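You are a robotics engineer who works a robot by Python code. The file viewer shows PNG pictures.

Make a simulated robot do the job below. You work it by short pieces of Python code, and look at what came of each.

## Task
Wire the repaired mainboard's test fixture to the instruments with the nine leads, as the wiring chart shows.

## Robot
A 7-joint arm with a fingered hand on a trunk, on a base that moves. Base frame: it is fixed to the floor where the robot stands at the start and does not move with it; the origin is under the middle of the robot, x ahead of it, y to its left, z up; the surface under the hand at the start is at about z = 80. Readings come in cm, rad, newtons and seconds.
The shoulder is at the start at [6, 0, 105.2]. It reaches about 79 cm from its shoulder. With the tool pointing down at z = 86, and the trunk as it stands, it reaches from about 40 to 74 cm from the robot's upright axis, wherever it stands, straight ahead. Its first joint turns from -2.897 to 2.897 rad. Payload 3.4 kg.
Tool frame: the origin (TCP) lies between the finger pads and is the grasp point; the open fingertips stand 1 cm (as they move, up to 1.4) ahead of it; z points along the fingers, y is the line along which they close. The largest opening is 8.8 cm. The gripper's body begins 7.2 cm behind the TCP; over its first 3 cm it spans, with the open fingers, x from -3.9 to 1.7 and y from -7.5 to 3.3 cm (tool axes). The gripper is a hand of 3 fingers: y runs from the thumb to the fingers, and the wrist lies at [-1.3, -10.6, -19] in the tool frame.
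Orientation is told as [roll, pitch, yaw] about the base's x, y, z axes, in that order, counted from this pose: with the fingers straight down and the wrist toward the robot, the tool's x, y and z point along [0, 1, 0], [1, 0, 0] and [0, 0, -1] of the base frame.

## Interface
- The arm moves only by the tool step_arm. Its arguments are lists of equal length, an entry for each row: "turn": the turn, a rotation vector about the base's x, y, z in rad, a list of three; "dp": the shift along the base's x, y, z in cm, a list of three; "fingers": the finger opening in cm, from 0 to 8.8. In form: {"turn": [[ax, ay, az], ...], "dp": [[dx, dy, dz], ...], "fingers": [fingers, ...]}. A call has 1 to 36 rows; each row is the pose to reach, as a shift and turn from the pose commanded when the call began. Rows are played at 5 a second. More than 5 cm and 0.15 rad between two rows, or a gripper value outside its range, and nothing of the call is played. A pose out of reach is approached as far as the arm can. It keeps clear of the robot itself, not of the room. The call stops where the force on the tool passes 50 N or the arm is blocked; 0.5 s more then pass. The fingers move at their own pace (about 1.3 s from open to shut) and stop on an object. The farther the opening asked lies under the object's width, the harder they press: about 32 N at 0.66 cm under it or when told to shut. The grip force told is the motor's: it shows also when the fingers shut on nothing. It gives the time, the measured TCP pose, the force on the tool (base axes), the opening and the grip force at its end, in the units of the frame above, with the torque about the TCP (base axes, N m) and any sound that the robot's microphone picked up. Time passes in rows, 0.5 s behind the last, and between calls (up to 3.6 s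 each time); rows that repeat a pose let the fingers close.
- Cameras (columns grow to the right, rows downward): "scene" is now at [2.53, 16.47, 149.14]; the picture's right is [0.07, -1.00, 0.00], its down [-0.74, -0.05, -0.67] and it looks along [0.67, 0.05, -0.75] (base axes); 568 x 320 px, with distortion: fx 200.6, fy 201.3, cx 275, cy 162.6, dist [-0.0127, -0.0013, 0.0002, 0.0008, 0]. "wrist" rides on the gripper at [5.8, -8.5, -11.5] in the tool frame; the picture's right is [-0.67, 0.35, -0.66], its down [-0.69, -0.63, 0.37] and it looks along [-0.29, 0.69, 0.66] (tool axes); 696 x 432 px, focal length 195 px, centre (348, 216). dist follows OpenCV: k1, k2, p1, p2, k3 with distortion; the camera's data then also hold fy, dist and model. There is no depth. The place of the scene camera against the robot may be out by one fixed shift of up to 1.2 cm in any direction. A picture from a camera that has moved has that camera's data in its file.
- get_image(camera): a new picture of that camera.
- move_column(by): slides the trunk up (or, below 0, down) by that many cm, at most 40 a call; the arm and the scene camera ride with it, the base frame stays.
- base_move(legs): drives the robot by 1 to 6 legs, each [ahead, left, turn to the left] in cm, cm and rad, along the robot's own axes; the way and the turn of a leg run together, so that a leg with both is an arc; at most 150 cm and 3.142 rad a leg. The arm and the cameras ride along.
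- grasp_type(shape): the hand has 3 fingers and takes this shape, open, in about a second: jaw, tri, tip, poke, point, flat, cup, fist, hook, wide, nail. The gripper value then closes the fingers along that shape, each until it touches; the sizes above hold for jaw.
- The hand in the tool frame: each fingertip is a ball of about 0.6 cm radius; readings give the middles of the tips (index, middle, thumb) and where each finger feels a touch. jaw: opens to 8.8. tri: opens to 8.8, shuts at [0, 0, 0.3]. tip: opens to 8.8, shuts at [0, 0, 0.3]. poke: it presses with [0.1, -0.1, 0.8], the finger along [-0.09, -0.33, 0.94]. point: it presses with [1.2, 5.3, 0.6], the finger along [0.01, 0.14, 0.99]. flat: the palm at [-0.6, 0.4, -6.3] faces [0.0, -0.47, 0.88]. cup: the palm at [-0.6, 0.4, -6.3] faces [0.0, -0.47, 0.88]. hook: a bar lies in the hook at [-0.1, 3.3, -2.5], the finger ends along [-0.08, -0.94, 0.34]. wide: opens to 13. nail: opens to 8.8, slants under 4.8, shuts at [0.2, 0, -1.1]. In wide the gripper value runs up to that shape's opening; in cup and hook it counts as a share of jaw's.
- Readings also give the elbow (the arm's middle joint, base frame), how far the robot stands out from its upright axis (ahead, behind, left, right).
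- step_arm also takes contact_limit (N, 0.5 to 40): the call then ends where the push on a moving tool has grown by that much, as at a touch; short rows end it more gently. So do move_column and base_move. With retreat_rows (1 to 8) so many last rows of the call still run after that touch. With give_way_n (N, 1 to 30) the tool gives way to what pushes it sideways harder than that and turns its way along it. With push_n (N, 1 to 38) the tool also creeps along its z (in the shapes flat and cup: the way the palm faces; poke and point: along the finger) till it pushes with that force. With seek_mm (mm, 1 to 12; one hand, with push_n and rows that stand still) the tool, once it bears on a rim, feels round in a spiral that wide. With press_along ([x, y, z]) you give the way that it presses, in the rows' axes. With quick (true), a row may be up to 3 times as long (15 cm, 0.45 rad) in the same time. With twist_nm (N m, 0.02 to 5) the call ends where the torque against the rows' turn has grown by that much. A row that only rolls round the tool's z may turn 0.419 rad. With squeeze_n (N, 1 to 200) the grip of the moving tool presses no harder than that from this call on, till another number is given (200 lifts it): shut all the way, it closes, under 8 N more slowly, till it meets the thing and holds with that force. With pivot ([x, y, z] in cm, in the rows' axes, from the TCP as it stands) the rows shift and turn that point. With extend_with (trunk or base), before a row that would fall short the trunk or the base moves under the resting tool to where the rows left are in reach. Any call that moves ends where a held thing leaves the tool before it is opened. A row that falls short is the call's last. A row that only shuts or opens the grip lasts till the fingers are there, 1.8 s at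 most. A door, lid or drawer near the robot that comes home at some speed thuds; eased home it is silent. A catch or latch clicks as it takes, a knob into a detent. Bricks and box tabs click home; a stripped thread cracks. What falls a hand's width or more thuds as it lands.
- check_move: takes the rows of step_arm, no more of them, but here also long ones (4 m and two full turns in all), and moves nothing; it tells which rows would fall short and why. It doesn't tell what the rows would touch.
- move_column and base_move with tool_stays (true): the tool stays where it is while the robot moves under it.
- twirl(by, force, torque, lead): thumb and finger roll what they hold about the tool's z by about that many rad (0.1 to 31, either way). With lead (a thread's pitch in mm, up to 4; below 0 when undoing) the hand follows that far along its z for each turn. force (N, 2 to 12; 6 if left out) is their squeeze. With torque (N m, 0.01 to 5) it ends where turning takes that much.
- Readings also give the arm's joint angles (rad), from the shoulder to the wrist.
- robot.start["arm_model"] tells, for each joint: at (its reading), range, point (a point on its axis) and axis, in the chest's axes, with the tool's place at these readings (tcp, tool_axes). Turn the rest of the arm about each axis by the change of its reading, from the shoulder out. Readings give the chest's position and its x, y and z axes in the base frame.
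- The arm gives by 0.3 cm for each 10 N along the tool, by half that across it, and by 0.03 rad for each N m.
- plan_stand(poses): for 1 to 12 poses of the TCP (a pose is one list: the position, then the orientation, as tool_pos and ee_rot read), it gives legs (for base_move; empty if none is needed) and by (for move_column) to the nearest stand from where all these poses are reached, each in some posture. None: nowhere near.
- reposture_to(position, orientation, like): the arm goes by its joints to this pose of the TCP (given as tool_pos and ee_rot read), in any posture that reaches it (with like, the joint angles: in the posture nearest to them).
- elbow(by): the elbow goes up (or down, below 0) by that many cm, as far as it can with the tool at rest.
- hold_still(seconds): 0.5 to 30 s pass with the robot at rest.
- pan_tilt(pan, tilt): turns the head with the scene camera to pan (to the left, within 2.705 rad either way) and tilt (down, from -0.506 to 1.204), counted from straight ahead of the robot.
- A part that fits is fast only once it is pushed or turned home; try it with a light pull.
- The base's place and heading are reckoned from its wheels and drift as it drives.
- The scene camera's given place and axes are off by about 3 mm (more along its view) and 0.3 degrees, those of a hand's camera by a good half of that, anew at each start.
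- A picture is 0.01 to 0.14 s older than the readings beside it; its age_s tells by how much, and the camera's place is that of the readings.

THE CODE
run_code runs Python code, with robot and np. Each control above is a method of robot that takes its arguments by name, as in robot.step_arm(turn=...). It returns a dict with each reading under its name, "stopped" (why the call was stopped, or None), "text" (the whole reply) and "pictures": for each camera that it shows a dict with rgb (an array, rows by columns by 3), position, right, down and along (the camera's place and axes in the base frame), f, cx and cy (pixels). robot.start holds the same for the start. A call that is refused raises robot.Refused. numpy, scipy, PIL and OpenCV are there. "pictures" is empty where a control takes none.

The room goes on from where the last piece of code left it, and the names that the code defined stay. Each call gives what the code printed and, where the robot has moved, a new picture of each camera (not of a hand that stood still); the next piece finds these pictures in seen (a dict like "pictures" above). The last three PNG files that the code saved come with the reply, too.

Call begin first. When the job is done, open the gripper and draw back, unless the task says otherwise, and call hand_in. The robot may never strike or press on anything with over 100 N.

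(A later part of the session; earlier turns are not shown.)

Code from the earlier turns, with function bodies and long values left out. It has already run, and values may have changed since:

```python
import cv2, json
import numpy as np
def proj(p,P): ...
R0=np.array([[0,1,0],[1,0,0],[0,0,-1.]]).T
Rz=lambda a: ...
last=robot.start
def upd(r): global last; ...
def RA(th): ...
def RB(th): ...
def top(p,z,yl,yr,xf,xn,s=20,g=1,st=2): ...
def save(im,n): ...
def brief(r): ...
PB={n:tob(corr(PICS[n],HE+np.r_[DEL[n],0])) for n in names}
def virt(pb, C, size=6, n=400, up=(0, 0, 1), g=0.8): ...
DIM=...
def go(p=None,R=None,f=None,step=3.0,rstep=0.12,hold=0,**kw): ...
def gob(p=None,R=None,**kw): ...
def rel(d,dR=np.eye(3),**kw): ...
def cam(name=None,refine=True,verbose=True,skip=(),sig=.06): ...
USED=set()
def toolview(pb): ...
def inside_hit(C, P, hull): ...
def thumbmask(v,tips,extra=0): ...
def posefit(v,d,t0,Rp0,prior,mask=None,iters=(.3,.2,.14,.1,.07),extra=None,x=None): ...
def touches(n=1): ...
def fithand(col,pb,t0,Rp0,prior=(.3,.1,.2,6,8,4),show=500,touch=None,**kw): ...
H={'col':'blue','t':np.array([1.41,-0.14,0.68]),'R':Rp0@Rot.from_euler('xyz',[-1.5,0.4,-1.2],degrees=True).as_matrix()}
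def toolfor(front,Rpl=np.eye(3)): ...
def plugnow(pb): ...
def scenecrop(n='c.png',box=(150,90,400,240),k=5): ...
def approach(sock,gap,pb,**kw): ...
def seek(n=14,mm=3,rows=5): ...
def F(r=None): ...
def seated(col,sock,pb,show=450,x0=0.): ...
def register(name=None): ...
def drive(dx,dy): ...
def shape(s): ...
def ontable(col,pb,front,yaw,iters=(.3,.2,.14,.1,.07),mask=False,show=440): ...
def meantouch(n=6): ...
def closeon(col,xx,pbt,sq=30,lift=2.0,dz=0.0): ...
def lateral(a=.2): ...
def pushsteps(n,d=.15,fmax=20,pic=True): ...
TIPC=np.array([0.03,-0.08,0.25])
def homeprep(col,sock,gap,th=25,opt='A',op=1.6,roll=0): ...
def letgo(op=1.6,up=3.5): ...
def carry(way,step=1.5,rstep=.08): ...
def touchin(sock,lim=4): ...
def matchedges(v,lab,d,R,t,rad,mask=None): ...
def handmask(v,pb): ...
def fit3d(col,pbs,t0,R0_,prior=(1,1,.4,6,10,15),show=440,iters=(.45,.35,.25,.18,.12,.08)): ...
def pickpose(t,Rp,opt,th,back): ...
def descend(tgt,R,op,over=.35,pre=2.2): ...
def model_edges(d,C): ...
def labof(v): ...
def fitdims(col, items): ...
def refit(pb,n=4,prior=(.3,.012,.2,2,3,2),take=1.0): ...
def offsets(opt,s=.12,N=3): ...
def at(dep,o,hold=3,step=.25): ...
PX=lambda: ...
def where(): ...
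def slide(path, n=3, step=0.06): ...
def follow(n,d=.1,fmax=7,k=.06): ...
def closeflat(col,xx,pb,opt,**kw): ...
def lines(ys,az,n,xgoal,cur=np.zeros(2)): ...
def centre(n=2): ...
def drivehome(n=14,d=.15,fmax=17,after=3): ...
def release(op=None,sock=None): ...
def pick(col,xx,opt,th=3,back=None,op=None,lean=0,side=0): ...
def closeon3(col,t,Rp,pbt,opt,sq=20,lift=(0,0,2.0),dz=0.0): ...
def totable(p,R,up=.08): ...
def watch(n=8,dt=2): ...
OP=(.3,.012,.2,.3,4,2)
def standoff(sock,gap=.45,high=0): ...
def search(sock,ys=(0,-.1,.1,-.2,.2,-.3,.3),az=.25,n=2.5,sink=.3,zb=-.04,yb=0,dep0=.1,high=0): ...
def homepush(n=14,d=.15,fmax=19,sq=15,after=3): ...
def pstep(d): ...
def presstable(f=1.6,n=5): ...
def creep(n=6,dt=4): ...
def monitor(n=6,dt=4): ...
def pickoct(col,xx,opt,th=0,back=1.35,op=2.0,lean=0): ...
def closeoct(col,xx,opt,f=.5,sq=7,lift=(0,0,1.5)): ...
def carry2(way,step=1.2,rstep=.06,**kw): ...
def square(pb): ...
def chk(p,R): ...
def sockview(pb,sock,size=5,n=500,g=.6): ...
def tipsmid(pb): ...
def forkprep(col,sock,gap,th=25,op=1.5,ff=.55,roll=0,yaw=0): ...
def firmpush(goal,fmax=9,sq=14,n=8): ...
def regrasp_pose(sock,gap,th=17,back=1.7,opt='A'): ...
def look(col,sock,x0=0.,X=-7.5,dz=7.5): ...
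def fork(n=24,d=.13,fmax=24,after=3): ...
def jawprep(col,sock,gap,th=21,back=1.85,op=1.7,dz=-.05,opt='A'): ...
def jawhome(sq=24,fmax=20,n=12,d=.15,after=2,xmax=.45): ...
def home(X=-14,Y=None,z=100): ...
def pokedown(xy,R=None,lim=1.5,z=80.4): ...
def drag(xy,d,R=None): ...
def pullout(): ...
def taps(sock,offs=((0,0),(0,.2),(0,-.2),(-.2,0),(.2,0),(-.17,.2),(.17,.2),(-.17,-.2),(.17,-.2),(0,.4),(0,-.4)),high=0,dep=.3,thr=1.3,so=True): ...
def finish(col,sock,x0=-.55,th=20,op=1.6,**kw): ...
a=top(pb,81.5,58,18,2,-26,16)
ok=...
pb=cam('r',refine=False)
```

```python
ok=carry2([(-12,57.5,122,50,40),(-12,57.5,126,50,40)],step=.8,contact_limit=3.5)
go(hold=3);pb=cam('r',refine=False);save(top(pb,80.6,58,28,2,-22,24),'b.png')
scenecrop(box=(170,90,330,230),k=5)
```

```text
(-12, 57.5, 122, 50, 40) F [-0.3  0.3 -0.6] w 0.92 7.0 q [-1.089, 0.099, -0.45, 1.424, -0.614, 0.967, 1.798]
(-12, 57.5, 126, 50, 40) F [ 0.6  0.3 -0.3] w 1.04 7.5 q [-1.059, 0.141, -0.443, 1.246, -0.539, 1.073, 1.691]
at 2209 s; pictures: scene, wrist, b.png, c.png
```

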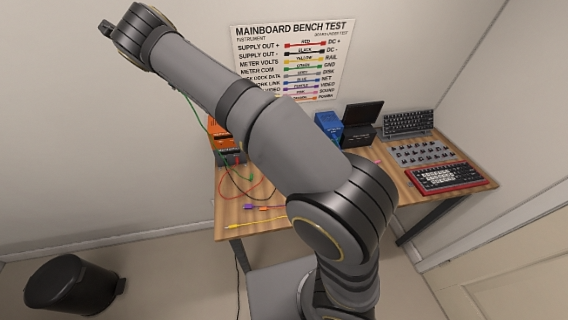

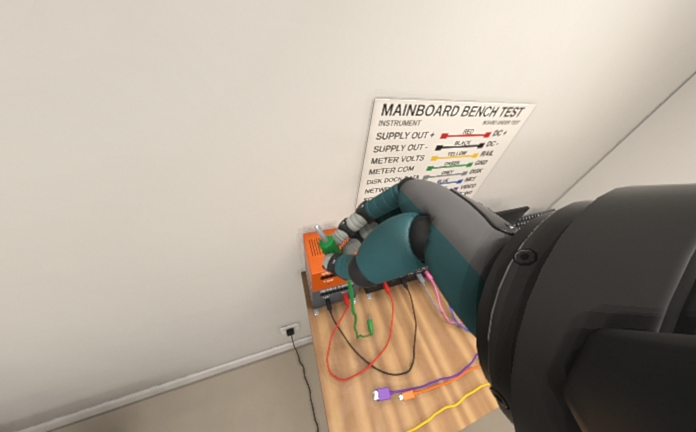

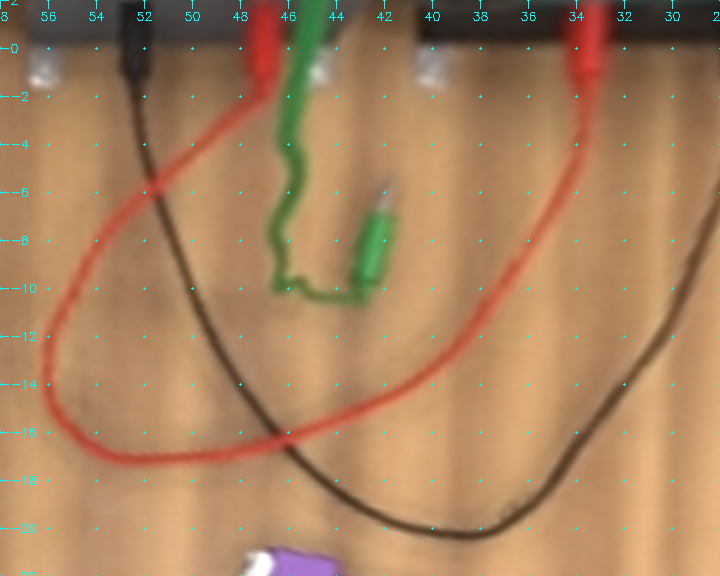

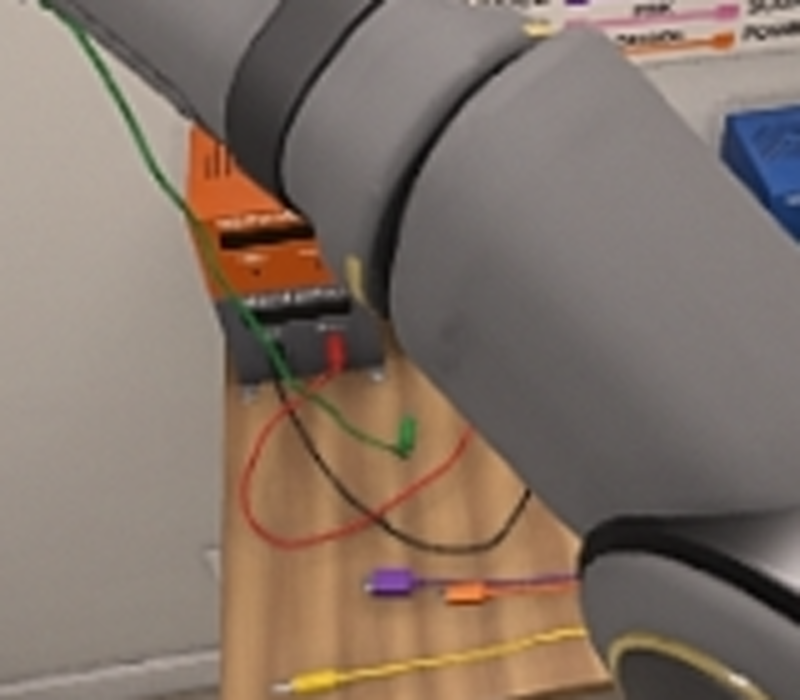

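```python
ok=carry2([(-21,54,120,35,32),(-23,46,109,15,20)],contact_limit=3.5)
scenecrop('b.png',box=(170,90,330,250),k=5)
if ok:ok=carry2([(-18,36,98,0,8),(-11.5,32.4,88,0,0)],contact_limit=3.5)
go(hold=2);im=refit(None,3,prior=OP);save(im,'a.png');pb=cam('r');print(plugnow(pb))
scenecrop(box=(170,90,330,250),k=5)
```

```text
(-21, 54, 120, 35, 32) F [-0.   0.7 -0.6] w 0.95 3.1 q [-1.21, -0.056, -0.307, 1.595, -0.819, 1.4, 2.129]
(-23, 46, 109, 15, 20) F [ 0.9  0.4 -0.2] w 0.99 2.9 q [-1.127, -0.04, -0.326, 1.862, -0.723, 1.496, 2.374]
(-18, 36, 98, 0, 8) F [ 0.1  0.  -0.1] w 0.99 2.9 q [-0.965, 0.26, -0.6, 1.868, -0.508, 1.272, 2.21]
(-11.5, 32.4, 88, 0, 0) F [ 0.5 -0.4 -0.1] w 0.99 3.2 q [-0.661, 0.702, -0.531, 1.597, -0.314, 1.124, 1.969]
in hand: shift [ 0.06 -0.    0.08] roll,pitch,yaw [  0.  -13.6  -3.4] front [1.4  0.06 0.24] err 0.078
cam fix [0.017 0.003 0.008] ['RAIL'] rms 0.0
(array([-11.692,  32.379,  88.08 ]), array([  0.909, -13.552,  -3.519]))
at 2239 s; pictures: scene, wrist, b.png, a.png, c.png
```

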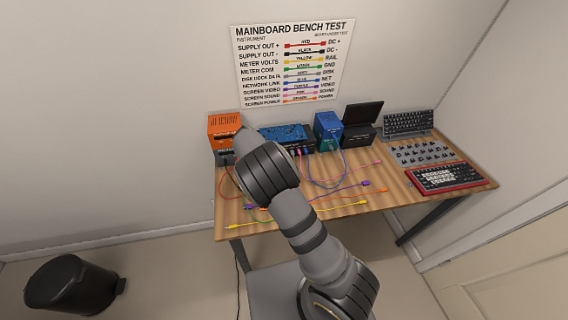

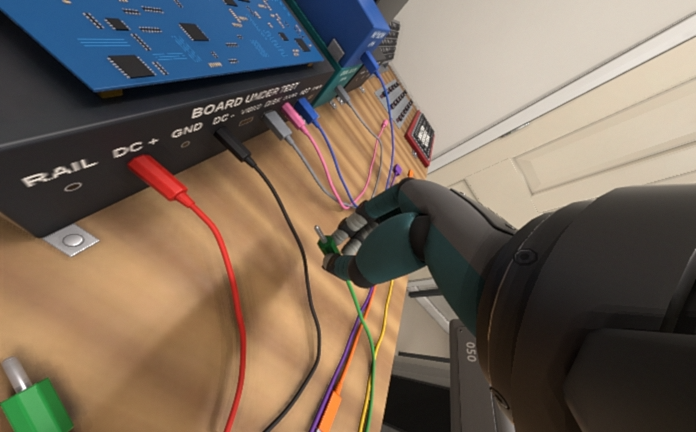

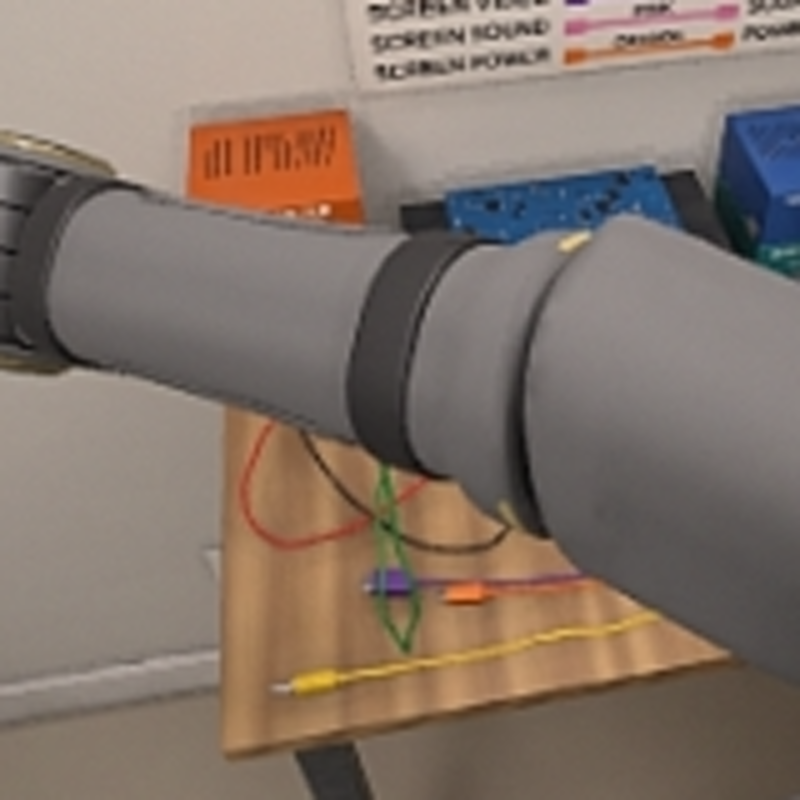

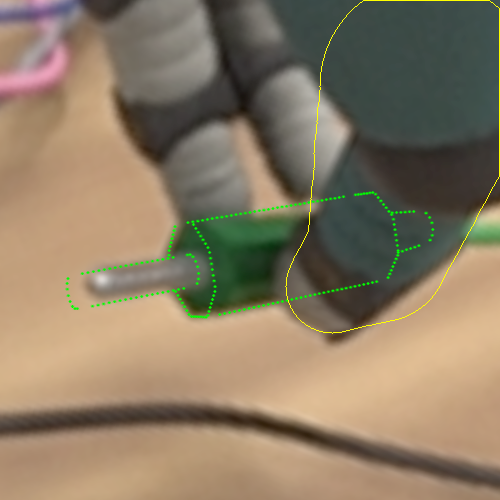

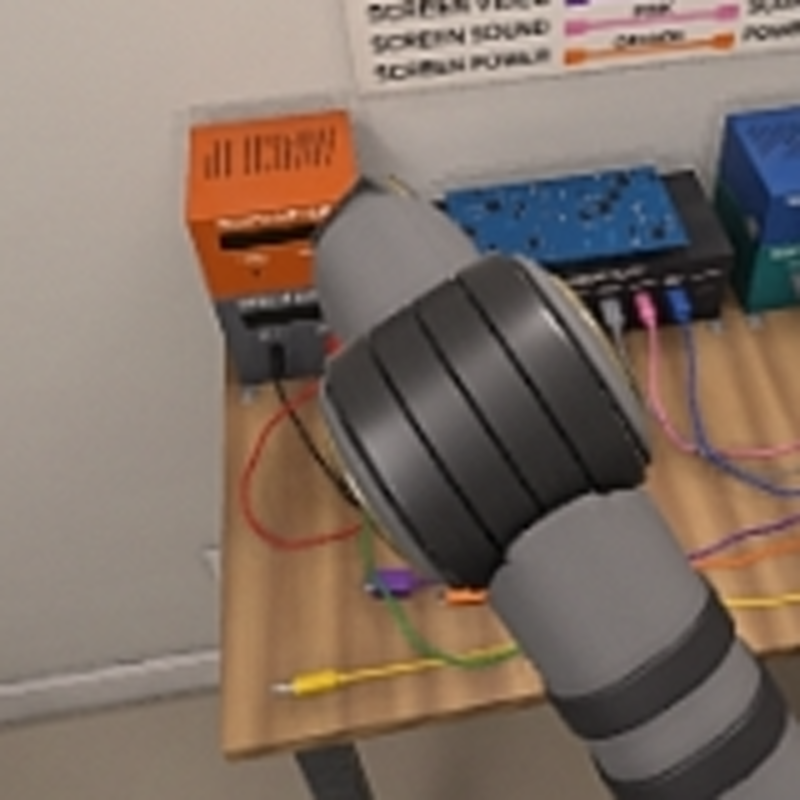

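```python
Rh=RB(1)
r=gob([-13.8,25.8,88],Rh,step=1,contact_limit=4);r=gob([-13.8,25.8,83],Rh,step=.8,contact_limit=4);r=gob([-13.8,25.8,80.9],Rh,step=.2,contact_limit=2.5);brief(r)
go(f=2.0,hold=5);rel([0,0,1.2],step=.3);rel([-1.5,0,3],step=1,hold=2);pb=cam('r')
save(top(pb,80.6,40,16,-4,-24,36),'b.png')
```

```text
STOPPED: stopped in row 9: the force on the tool changed by as much as was asked; the commanded pose now lies on the row's line, as far along as the tool got []
t2247.6 p[60.11, 25.76, 81.69] e[0.011, 0.002, -1.635] F[1.3, 0.0, 0.6] T[-0.02, 0.01, -0.03] w0.88 g5.9 q[-0.578, 0.787, -0.564, 1.754, -0.332, 0.831, 2.002] STOP: stopped in row 9: the force on the tool changed by as much as was asked; the commanded pose now lies on the row's line, as far along as the tool got
    touch : [[0.5, 0.7, 0.42], [-0.87, 0.7, 0.65], [0.06, -0.5, 0.37]]
    stopped in row 9 : the force on the tool changed by as much as was asked; the commanded pose now lies on the row's line, as far along as the tool got
cam fix [0.033 0.025 0.012] ['VIDEO'] rms 0.01
at 2252 s; pictures: scene, wrist, b.png
```

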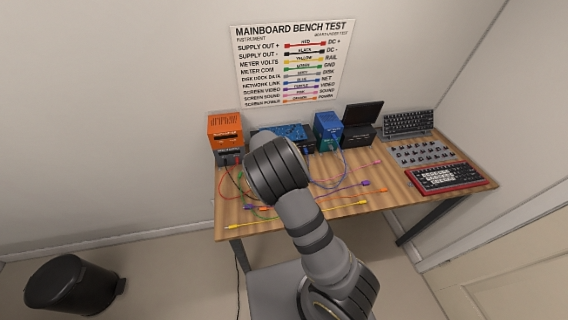

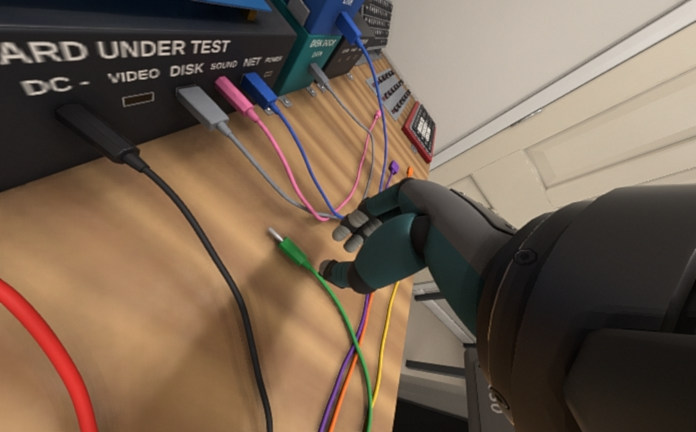

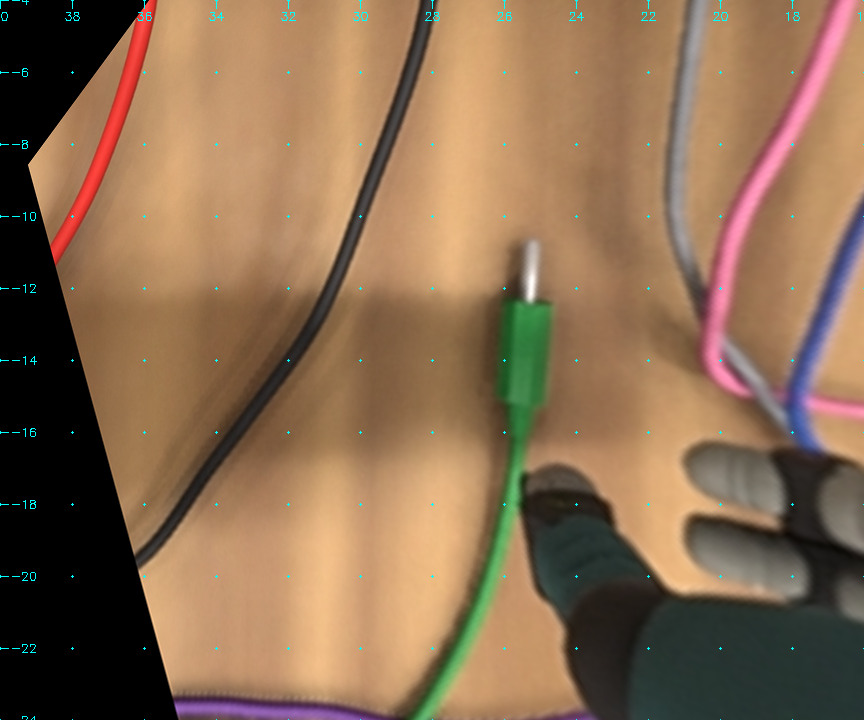

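```python
xx,im=ontable('green',pb,[-12.35,25.35],-3)
gob([-14,26,92],R0,step=2);gob([-14,25.4,90],RA(2),step=2)
x3,im=pickoct('green',xx,'A',th=2,back=1.75,op=1.9);save(im,'b.png')
im=closeoct('green',x3,'A',f=.3);H['roll']=0;save(im,'a.png')
if last.get('touch') and abs(H['t'][2]-.4)<.25:
    ok=carry2([(-11,25.5,87.5,0),(-7,32.4,88,0),(-4.5,32.4,87,0)],contact_limit=4)
    im2=refit(None,3,prior=OP);save(np.hstack([im,im2]),'a.png')
    ok=taps('GND',high=1.5);print(ok)
```

```text
green on table [-12.34  25.37  80.03  -3.66] err 0.041
t2260.4 p[59.84, 25.79, 85.77] e[-0.026, -0.001, 1.442] F[0.0, 0.9, -0.6] T[-0.01, -0.01, -0.05] w1.97 g0.0 q[0.995, 0.892, 0.859, 1.609, 0.005, 0.983, -1.792] 
cam fix [-0.096  0.137 -0.034] ['VIDEO'] rms 0.03
STOPPED: stopped in row 12: the force on the tool changed by as much as was asked; the commanded pose now lies on the row's line, as far along as the tool got []
t2266.3 p[59.82, 25.52, 81.03] e[-0.026, -0.001, 1.442] F[-1.0, 1.1, 0.6] T[0.02, 0.0, 0.0] w2.03 g0.1 q[0.962, 1.004, 0.803, 1.585, -0.033, 0.909, -1.834] STOP: stopped in row 12: the force on the tool changed by as much as was asked; the commanded pose now lies on the row's line, as far along as the tool got
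    touch : [[0.83, 1.59, 1.02], None, None]
    stopped in row 12 : the force on the tool changed by as much as was asked; the commanded pose now lies on the row's line, as far along as the tool got
tool [-14.106  25.436  81.142] aim [-14.1    25.485  81.13 ]
green on table [-12.2   25.57  80.03  -2.25] err 0.045
STOPPED: stopped in row 3: the held thing left the tool; the commanded pose is now the measured one []
pressed [-0.2 -0.1  6.2] 1.35 [[0.8, 1.48, 0.97], None, [0.27, -1.79, 1.02]] tp [-13.92  25.58  81.04] tips [[-14.37, 26.98, 80.57], [-12.96, 26.95, 80.79], [-14.01, 24.11, 80.73]]
green on table [-12.08  25.38  80.03  -4.69] err 0.036
plug in tool [-1.84 -0.08  0.46]
t2275.4 p[59.94, 25.75, 81.03] e[-0.028, -0.003, 1.44] F[0.2, 2.0, 6.4] T[0.06, 0.0, -0.06] w0.72 g6.7 q[0.958, 1.005, 0.803, 1.583, -0.031, 0.908, -1.833] 
    mean force : [0.62, 1.12, 6.73]
    touch : [[0.78, 0.79, 0.71], [-0.85, 0.64, 0.31], [-0.05, -0.84, 0.42]]
tp [-13.93  25.62  81.02] tips [[-14.23, 26.66, 80.57], [-12.96, 26.56, 80.7], [-14.06, 24.51, 80.75]]
t2276.6 p[59.95, 25.75, 82.36] e[-0.027, 0.0, 1.442] F[0.0, 0.1, -0.1] T[0.03, 0.0, 0.03] w0.66 g7.2 q[0.969, 0.974, 0.817, 1.593, -0.023, 0.925, -1.822] 
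    touch : [[0.66, 0.59, 0.37], [-0.94, 0.56, 0.36], [-0.05, -0.76, 0.33]]
expected [-1.85 -0.12  0.44]
touch [[0.55, 0.54, 0.39], [-0.91, 0.59, 0.41], [0.01, -0.74, 0.29]] w 0.67
in hand: shift [-0.11  0.    0.08] roll,pitch,yaw [0.  1.1 0.1] front [-1.75 -0.16  0.35] err 0.033
(-11, 25.5, 87.5, 0) F [-0.1  0.4 -0.1] w 0.66 6.8 q [0.958, 0.904, 0.873, 1.508, -0.007, 1.084, -1.822]
(-7, 32.4, 88, 0) F [ 0.2  0.2 -0.7] w 0.76 7.1 q [0.733, 0.965, 0.852, 1.354, -0.019, 1.061, -1.682]
(-4.5, 32.4, 87, 0) F [ 0.2  0.7 -0.4] w 0.76 6.3 q [0.644, 1.061, 0.817, 1.178, -0.044, 1.119, -1.679]
touch [[0.48, 0.71, 0.4], [-0.96, 0.6, 0.32], [-0.12, -0.69, 0.31]] w 0.76
in hand: shift [ 0.11 -0.   -0.01] roll,pitch,yaw [ 0.  -0.5  0.2] front [-1.85 -0.09  0.37] err 0.028
cam fix [-0.116  0.214  0.003] ['GND', 'VIDEO'] rms 0.03
move [ 2.42 -0.22 -2.55]
standoff (array([-1.946, 32.395, 84.465]), array([0.113, 0.014, 0.21 ])) F [-0.8 -0.2  0.9] [[0.54, 0.64, 0.43], [-1.02, 0.64, 0.31], [-0.07, -0.71, 0.35]]
[0. 0.] [-1.41 32.26 84.55] [-1.4 -0.4  1.6] 0.77
[0.  0.2] [-1.35 32.28 84.66] [-4.7  0.9 -0.2] 0.77
[ 0.  -0.2] [-1.52 32.28 84.39] [-2.3 -2.1  3. ] 0.63
[-0.2  0. ] [-1.32 32.1  84.45] [-0.4  0.   0.2] 0.64
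True
at 2305 s; pictures: scene, wrist, b.png, a.png
```

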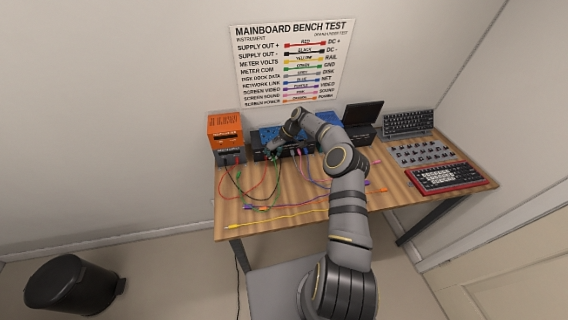

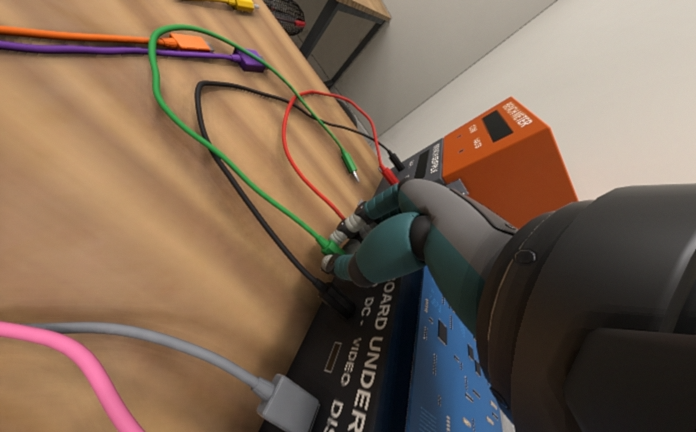

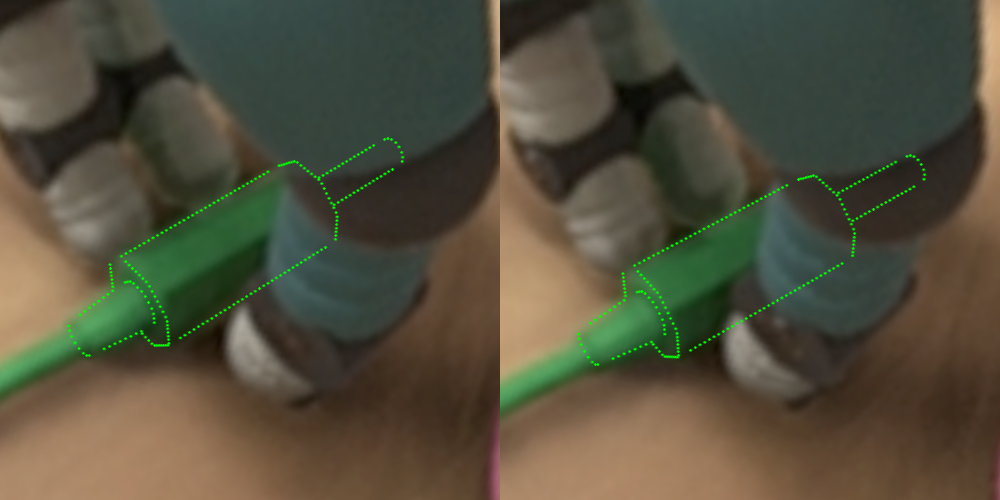

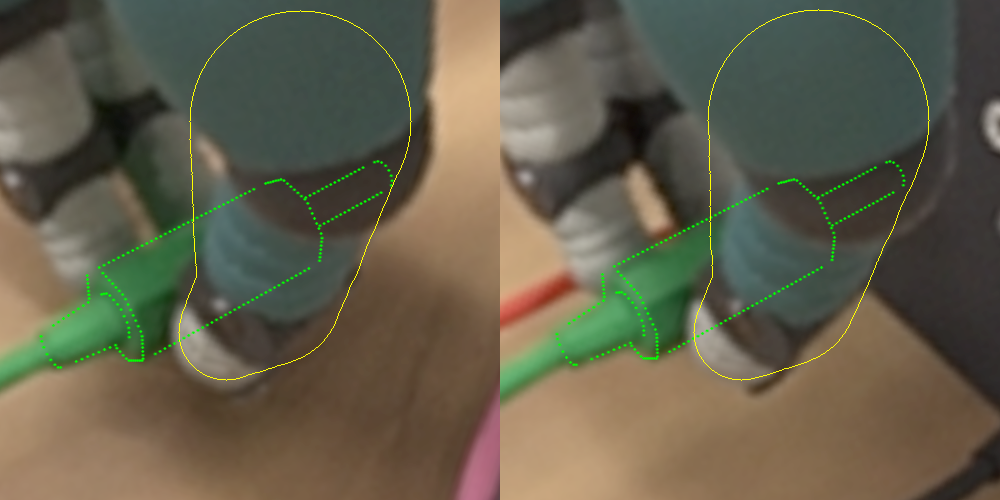

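```python
firmpush(-.6,fmax=6.5,sq=11)
im=refit(None,2,prior=OP);save(im,'a.png');print(where())
o=lateral(.2)
```

```text
0 [-1.23 32.13 84.55] [-3.4  0.5  1.3] [0.01, -0.02, 0.06] 0.7 10.7 
1 [-0.99 32.04 84.55] [-2.5  0.5  1.2] [0.05, 0.0, 0.07] 0.7 11.4 
2 [-1.03 32.21 84.6 ] [-3.1  0.8  0.7] [0.05, -0.06, 0.09] 0.7 11.3 
3 [-0.88 32.23 84.54] [-4.1 -0.1  0.6] [0.03, 0.0, 0.05] 0.76 11.2 
4 [-0.53 32.09 84.61] [-4.4  1.6  2.1] [0.05, -0.04, 0.1] 0.72 11.1 
eased [-1.4  1.1  1.1] [-0.599 32.117 84.728]
touch [[0.54, 0.63, 0.38], [-0.89, 0.66, 0.42], [0.0, -0.66, 0.32]] w 0.76
in hand: shift [-0.06  0.    0.07] roll,pitch,yaw [ 0.  -1.8  1.4] front [-1.8  -0.07  0.3 ] err 0.036
[-0.66  32.156 84.79 ]
Y+,Y-,Z+,Z-,0: [-0.  -1.2  1.6] [0.7 2.  0.9] [0.3 1.3 0. ] [-0.9  0.9  2.8] [-0.7  0.4  2.1]
at 2316 s; pictures: scene, wrist, a.png
```

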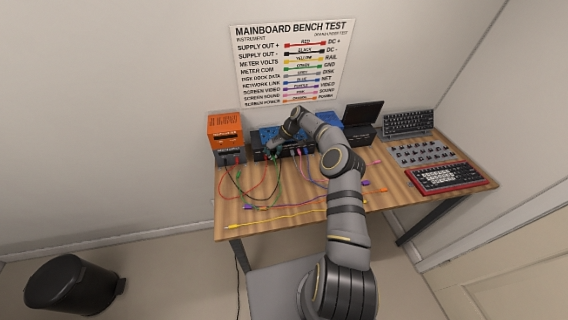

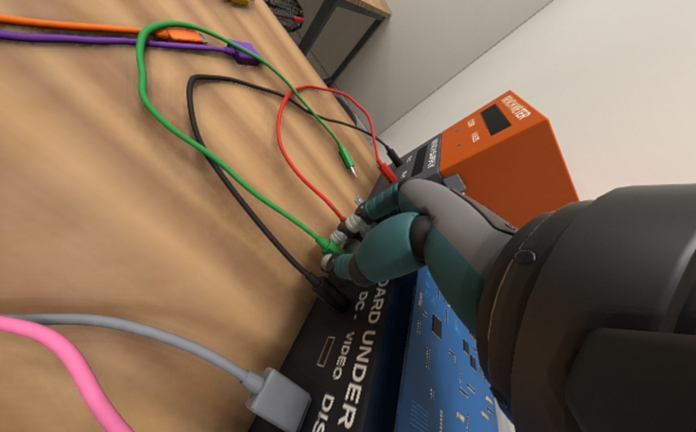

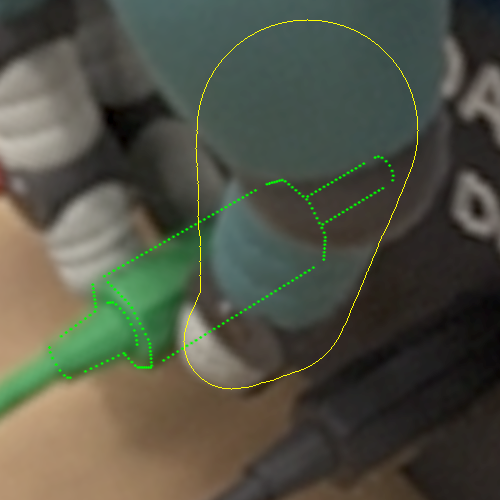

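```python
g=finish('green','GND',-.7,th=15,op=1.55)
```

```text
relaxed [1.2 0.3 1.6]
open [ 0.2 -2.1  2.9] [None, [-1.03, 2.96, -0.01], [0.05, -2.29, 0.22]]
t2320.5 p[70.64, 31.51, 87.81] e[-0.039, 0.003, 1.514] F[-0.7, 0.0, -0.1] T[0.01, -0.02, -0.01] w1.77 g0.2 q[0.548, 1.141, 0.782, 0.955, -0.054, 1.227, -1.665] 
t2325.2 p[66.47, 25.2, 92.15] e[-0.52, -0.136, -0.07] F[0.9, 0.0, -0.4] T[-0.01, 0.03, 0.01] w1.83 g0.0 q[-1.061, 0.752, -1.169, 2.005, 0.468, 0.072, -0.264] 
    mean force : [0.01, -0.74, 0.64]
cam fix [-0.058  0.061  0.007] ['RAIL', 'VIDEO'] rms 0.03
green GND gap 0.92 off [-0.04  0.03] turn [ 0.6 -0.7  3.8] err 0.059
t2328.6 p[70.08, 31.8, 89.82] e[-0.26, 0.0, 1.503] F[0.0, -0.5, 0.4] T[-0.02, -0.03, -0.03] w1.83 g0.0 q[0.869, 1.154, 1.194, 1.332, -0.426, 0.953, -1.56] 
cam fix [-0.166  0.229  0.027] ['VIDEO'] rms 0.02
cam fix [-0.147  0.088 -0.074] ['VIDEO'] rms 0.02
err [ 0.03  0.08 -0.09]
grip 1.33 7.0 [[0.52, 0.62, 0.36], [-0.93, 0.73, 0.4], [0.11, -0.66, 0.25]] [ 0.3 -0.   1.3]
cam fix [-0.15   0.078 -0.088] ['VIDEO'] rms 0.02
[-1.802  0.047  0.622]
centre [0.7 0.1 1.1] -> [-0.5  0.2  0. ]
0 [-0.74 32.34 84.61] [ 2.  -1.6  0.5] [0.0, -0.03, -0.08] 0.73 22.4 
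1 [-1.01 32.59 84.67] [-10.1   1.2   0.7] [0.0, 0.02, 0.16] 0.5 15.1 
2 [-0.95 32.54 84.79] [-9.1  1.1  1.2] [0.06, -0.01, 0.09] 0.6 12.8 
3 [-0.92 32.52 84.78] [-12.2   2.1   0.2] [0.07, 0.03, 0.15] 0.6 14.5 
4 [-0.53 32.55 84.72] [-10.8   1.1  -0.5] [0.03, 0.06, 0.09] 0.53 13.5 snap
5 [-0.3  32.61 84.63] [-10.    0.7   0.2] [0.03, 0.01, 0.12] 0.53 11.5 
6 [-0.29 32.59 84.63] [-14.1   1.3  -0.7] [0.03, 0.01, 0.11] 0.52 12.1 
eased [-2.2  0.7  1.3] [-0.498 32.528 84.695]
relaxed [-0.5  1.3  0.5]
open [-0.1 -0.9  1.7] [None, [-0.85, 2.86, 0.12], None]
t2351.3 p[70.79, 31.76, 87.86] e[-0.26, -0.002, 1.501] F[0.2, -0.3, -0.7] T[0.01, -0.04, 0.0] w1.6 g0.1 q[0.846, 1.211, 1.182, 1.297, -0.463, 0.939, -1.571] 
t2356.3 p[66.48, 25.07, 91.98] e[-0.525, -0.143, -0.072] F[0.0, -0.2, 0.2] T[-0.03, 0.01, 0.02] w1.6 g0.1 q[-1.056, 0.761, -1.166, 2.009, 0.525, 0.059, -0.312] 
    mean force : [-0.15, -0.53, 0.19]
cam fix [-0.087  0.081 -0.057] ['RAIL', 'VIDEO'] rms 0.08
green GND gap -0.02 off [-0.01  0.03] turn [ 1.6 -1.9  0.6] err 0.066
at 2356 s; pictures: scene, wrist, b.png, a.png
```

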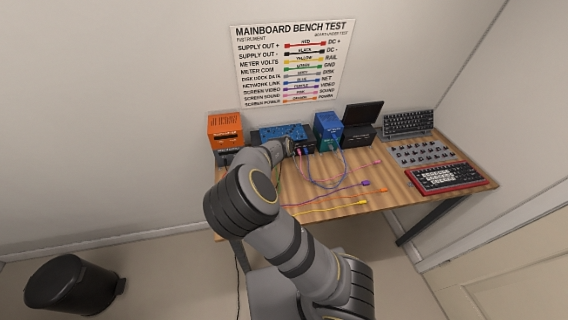

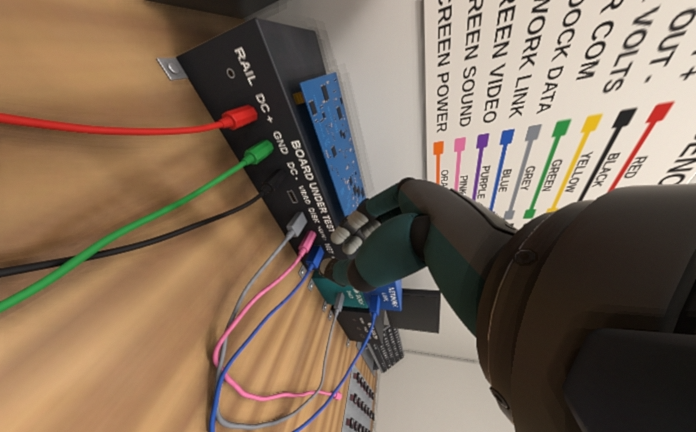

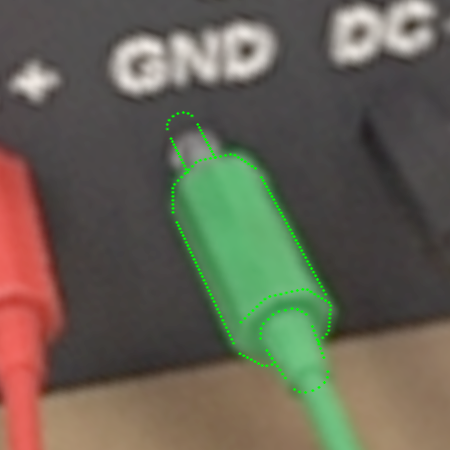

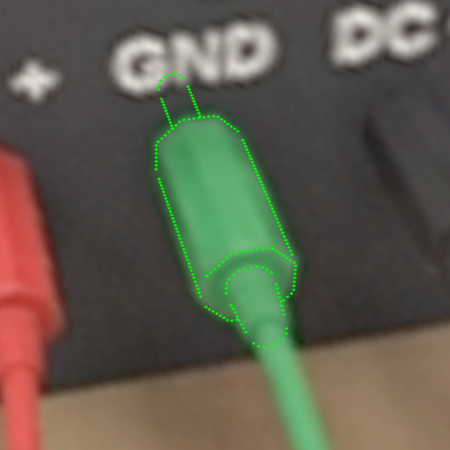

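```python
def release(op=None,sock=None):
    f=F();rel([max(-.8,min(0,f[0])*.042),0,0],step=.2,hold=2);print('relaxed',F())
    r=go(f=op or DIM[H['col']]['w']+.55,hold=5);print('open',F(),r.get('touch'))
    rel([-.1,0,1.4],step=.5,contact_limit=8);r=rel([-1.2,0,1.8],step=.8,contact_limit=8)
    if r['stopped']:brief(r)
    rel([-4,0,2],step=2)
    if sock:USED.add(sock)
home(Y=38)
brief(gob([-11,38,91],R0,hold=3));pb=cam('r')
save(top(pb,80.6,58,28,2,-26,28),'b.png')
```

```text
t2361.0 p[60.67, 38.17, 99.99] e[0.001, 0.005, -0.072] F[0.2, -0.7, 0.1] T[0.0, -0.04, 0.0] w1.6 g0.2 q[-0.77, 0.024, -0.59, 2.044, -0.288, 0.469, 0.459] 
t2363.2 p[63.78, 37.98, 91.1] e[-0.003, -0.002, -0.062] F[0.3, -0.1, 0.1] T[0.01, 0.0, 0.0] w1.6 g0.1 q[-0.581, 0.321, -0.454, 2.03, -0.035, 0.188, 0.272] 
    mean force : [0.09, -0.1, -0.28]
cam fix [-0.17   0.013  0.073] ['RAIL', 'COM', 'VOLTS'] rms 0.06
at 2363 s; pictures: scene, wrist, b.png
```

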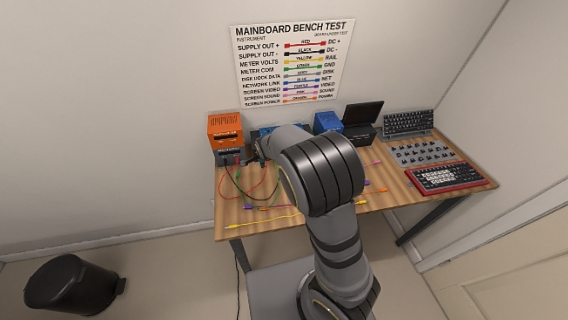

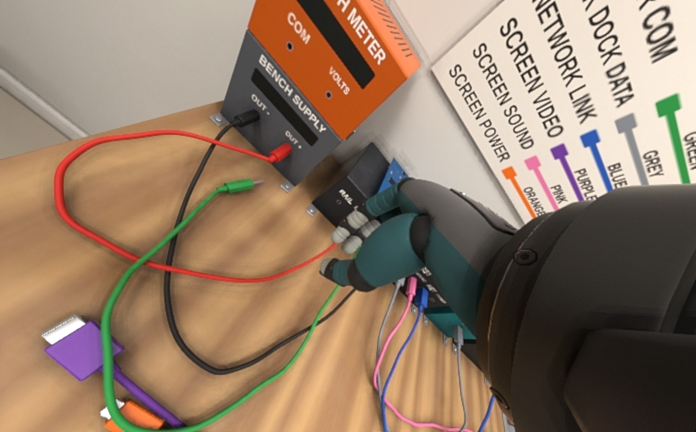

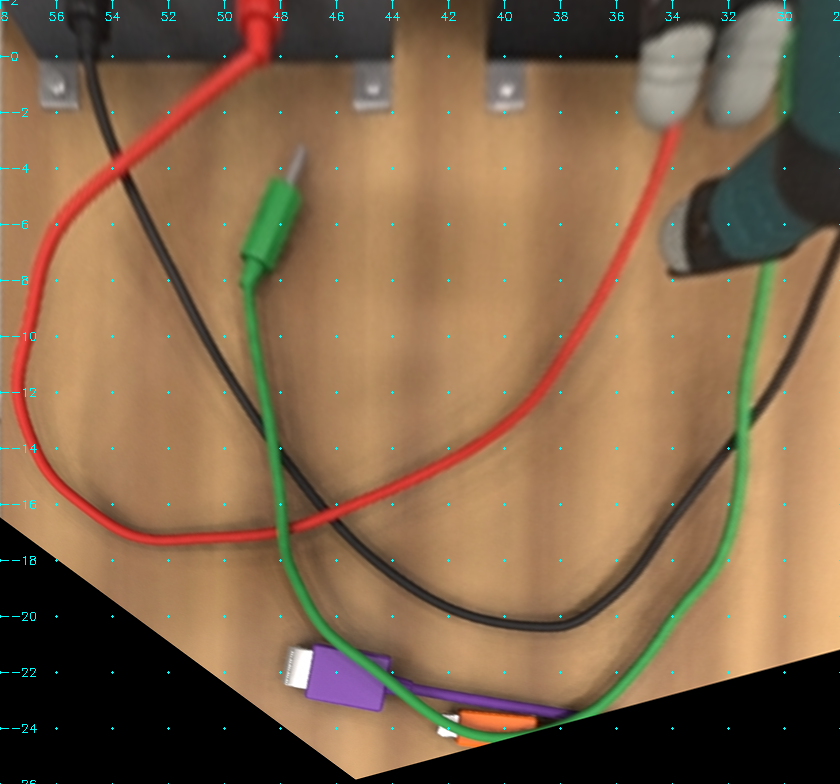

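```python
PB['c1']=pb
brief(gob([-13,48,92],R0,hold=3));pb2=cam('c2')
def colmask(pb,col):
    im=pb['rgb'].astype(np.float32);r,g,b=im[...,0],im[...,1],im[...,2];s=r+g+b+1
    sc={'green':(g-np.maximum(r,b))/s,'red':(r-1.9*np.maximum(g,b))/s,'yellow':(np.minimum(r,g)-2.6*b)/s,'purple':(b-g)/s,'orange':((r-3*b)/s)*(g<.62*r)*(g>.3*r),'pink':(np.minimum(r-g,2*(b-g)+8))/s}[col]
    return cv2.GaussianBlur(np.clip(sc,0,1),(0,0),.8)
def cablept(col,pbs,fix,val,rng,zr=(80.1,88)):
    # best point on the plane X=val (fix=0) or Y=val (fix=1)
    a=np.arange(rng[0],rng[1],.04);z=np.arange(zr[0],zr[1],.04);A,Z=np.meshgrid(a,z);P=np.zeros((A.size,3));P[:,fix]=val;P[:,1-fix]=A.ravel();P[:,2]=Z.ravel();S=np.ones(len(P))
    for p in pbs:
        uv=proj(p,P).astype(np.float32).reshape(*A.shape,2);S*=cv2.remap(colmask(p,col),uv[...,0],uv[...,1],cv2.INTER_LINEAR).ravel()
    k=S>.6*S.max();return (P[k]*S[k,None]).sum(0)/S[k].sum(),P[k].std(0)
for X in(-10,-12,-15,-18,-19.5):print(X,*cablept('green',[pb,pb2],0,X,(45,51),(80.1,85)))
for X in(-5,-7,-9):print('red',X,*cablept('red',[pb,pb2],0,X,(47,58),(80.1,87)))
save(top(pb2,80.6,58,28,2,-26,28),'b.png')
```

```text
t2364.6 p[62.36, 48.25, 92.04] e[-0.004, -0.004, -0.062] F[-0.9, 0.2, -0.8] T[-0.01, -0.04, -0.02] w1.6 g0.0 q[-1.079, 0.407, -0.719, 1.948, -0.157, 0.309, 0.663] 
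    mean force : [0.05, 0.1, 0.37]
cam fix [-0.042  0.098 -0.055] ['COM', 'VOLTS'] rms 0.07
-10 [-10.     48.878  80.983] [0.    0.053 0.239]
-12 [-12.     48.506  81.067] [0.    0.062 0.236]
-15 [-15.     47.964  81.31 ] [0.    0.07  0.322]
-18 [-18.     47.61   81.349] [0.    0.061 0.245]
-19.5 [-19.5    46.932  81.438] [0.    0.076 0.263]
red -5 [-5.    49.538 84.817] [0.    0.706 0.641]
red -7 [-7.    52.016 84.678] [0.    0.31  0.307]
red -9 [-9.    54.082 84.395] [0.    0.166 0.266]
at 2365 s; pictures: scene, wrist, b.png
```

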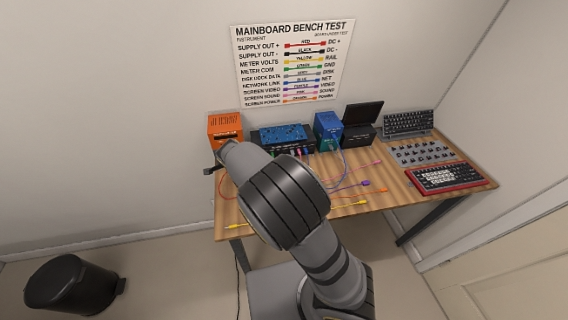

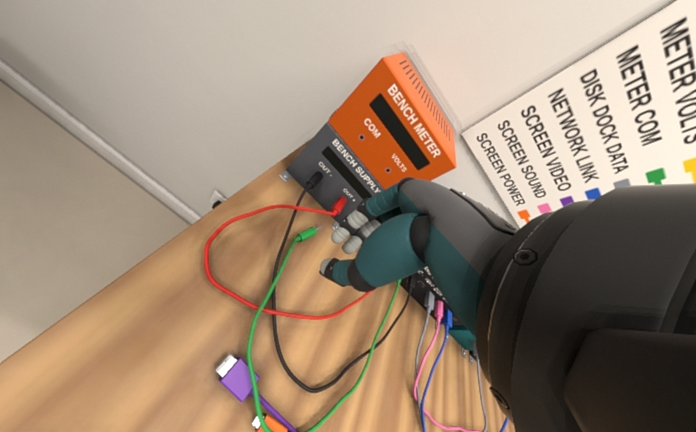

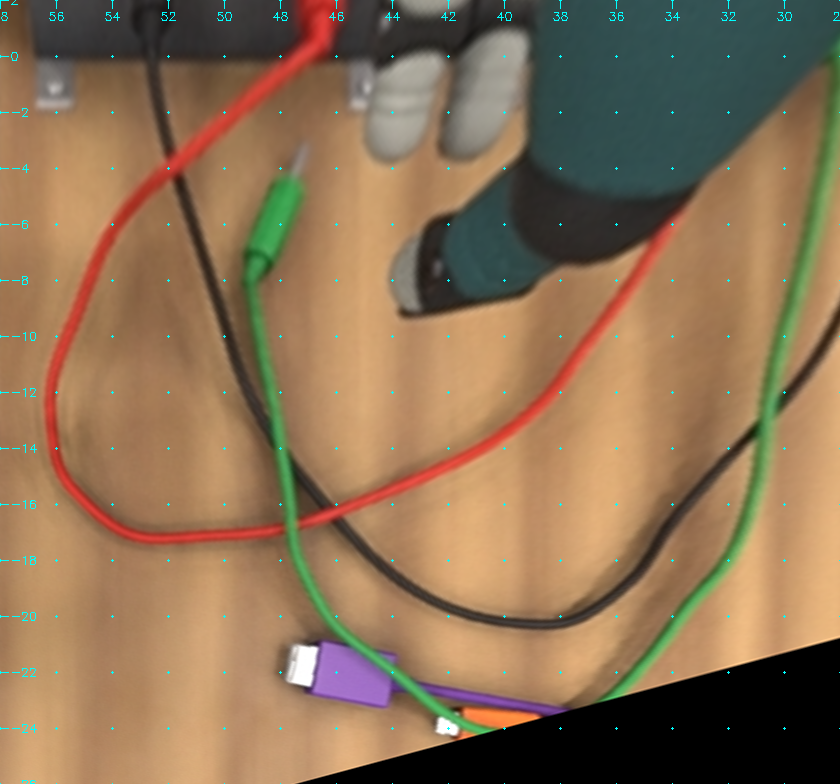

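```python
def pinchcable(P,yaw,th=0,op=1.1,opt='A'):
    R=Rz(yaw)@(RA(th) if opt=='A' else RB(th));tg=np.array(P,float)-R@TIPC
    brief(gob(tg+[0,0,6],R))
    if last['shape']!='tip':shape('tip')
    go(f=op,hold=6,squeeze_n=5);gob(tg+[0,0,2],R,step=1,hold=3);pb=cam('hp')
    r=rel(tg-pb['tp'],step=.3,contact_limit=3,hold=2);pb=cam('hp');print('tips',(pb['tp']+pb['tR']@TIPC).round(2),r['stopped'])
    a=virt(pb,P,6,450)[0]
    r=rel([0,0,0],f=0,hold=7,squeeze_n=5);print(r['gripper_width'],r['gripper_force'],r.get('touch'),F())
    return np.hstack([a,virt(cam(verbose=False),P,6,450)[0]])
im=pinchcable([-18.9,47.2,81.35],25);save(im,'a.png')
rel([0,0,1.3],step=.4);r=rel([-3,-5.3,0],step=.5,hold=3,contact_limit=3);print(F(),r.get('touch'))
scenecrop(box=(190,120,330,240),k=6)
```

```text
t2368.5 p[56.69, 47.8, 87.69] e[-0.003, -0.005, 1.941] F[-0.1, 0.0, -0.3] T[-0.01, 0.01, 0.02] w1.6 g0.1 q[0.497, 0.853, 0.89, 1.625, 0.019, 1.009, -1.745] 
tips [-18.64  47.25  81.31] None
0.0 5.3 None [0.1 0.1 0.1]
[-0.  -0.2 -0.2] None
at 2384 s; pictures: scene, wrist, a.png, c.png
```

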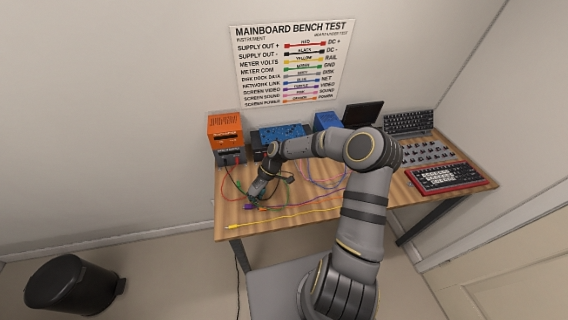

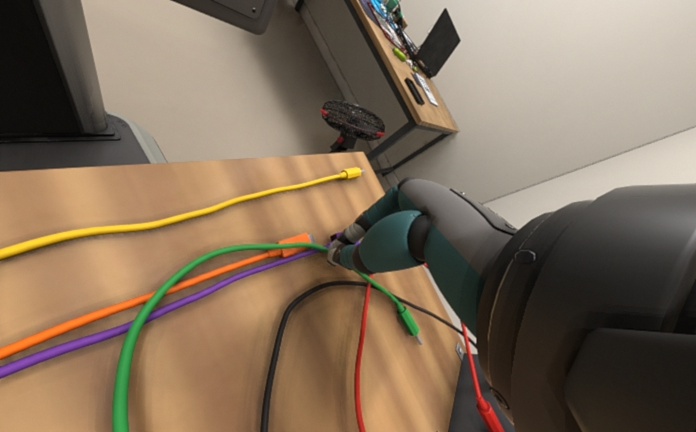

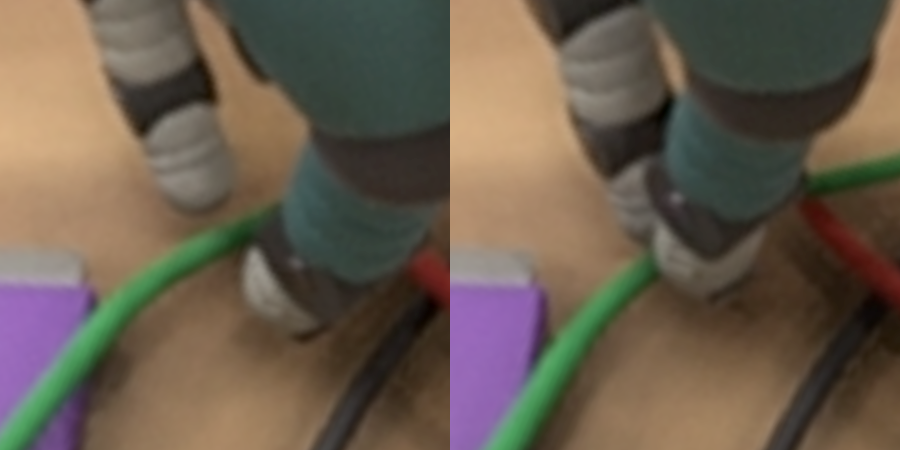

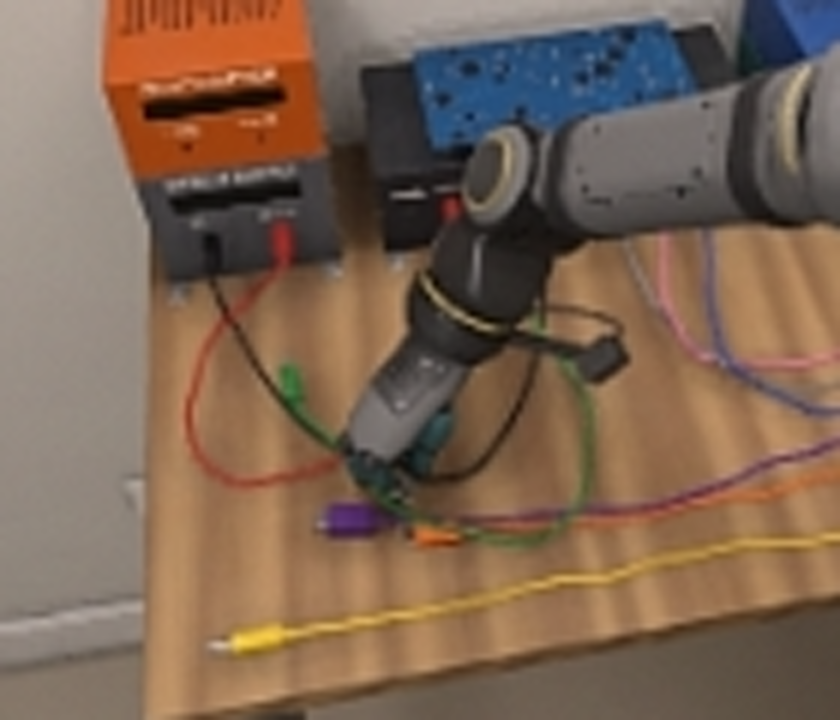

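```python
r=rel([.5,-2.5,0],Rz(-25),step=.4,rstep=.05,hold=3,contact_limit=3);print(F())
pb=cam('r',refine=False);save(top(pb,80.6,56,30,-2,-28,28),'b.png')
scenecrop(box=(190,120,330,240),k=6)
```

```text
[ 0.  -0.3  0. ]
at 2390 s; pictures: scene, wrist, b.png, c.png
```

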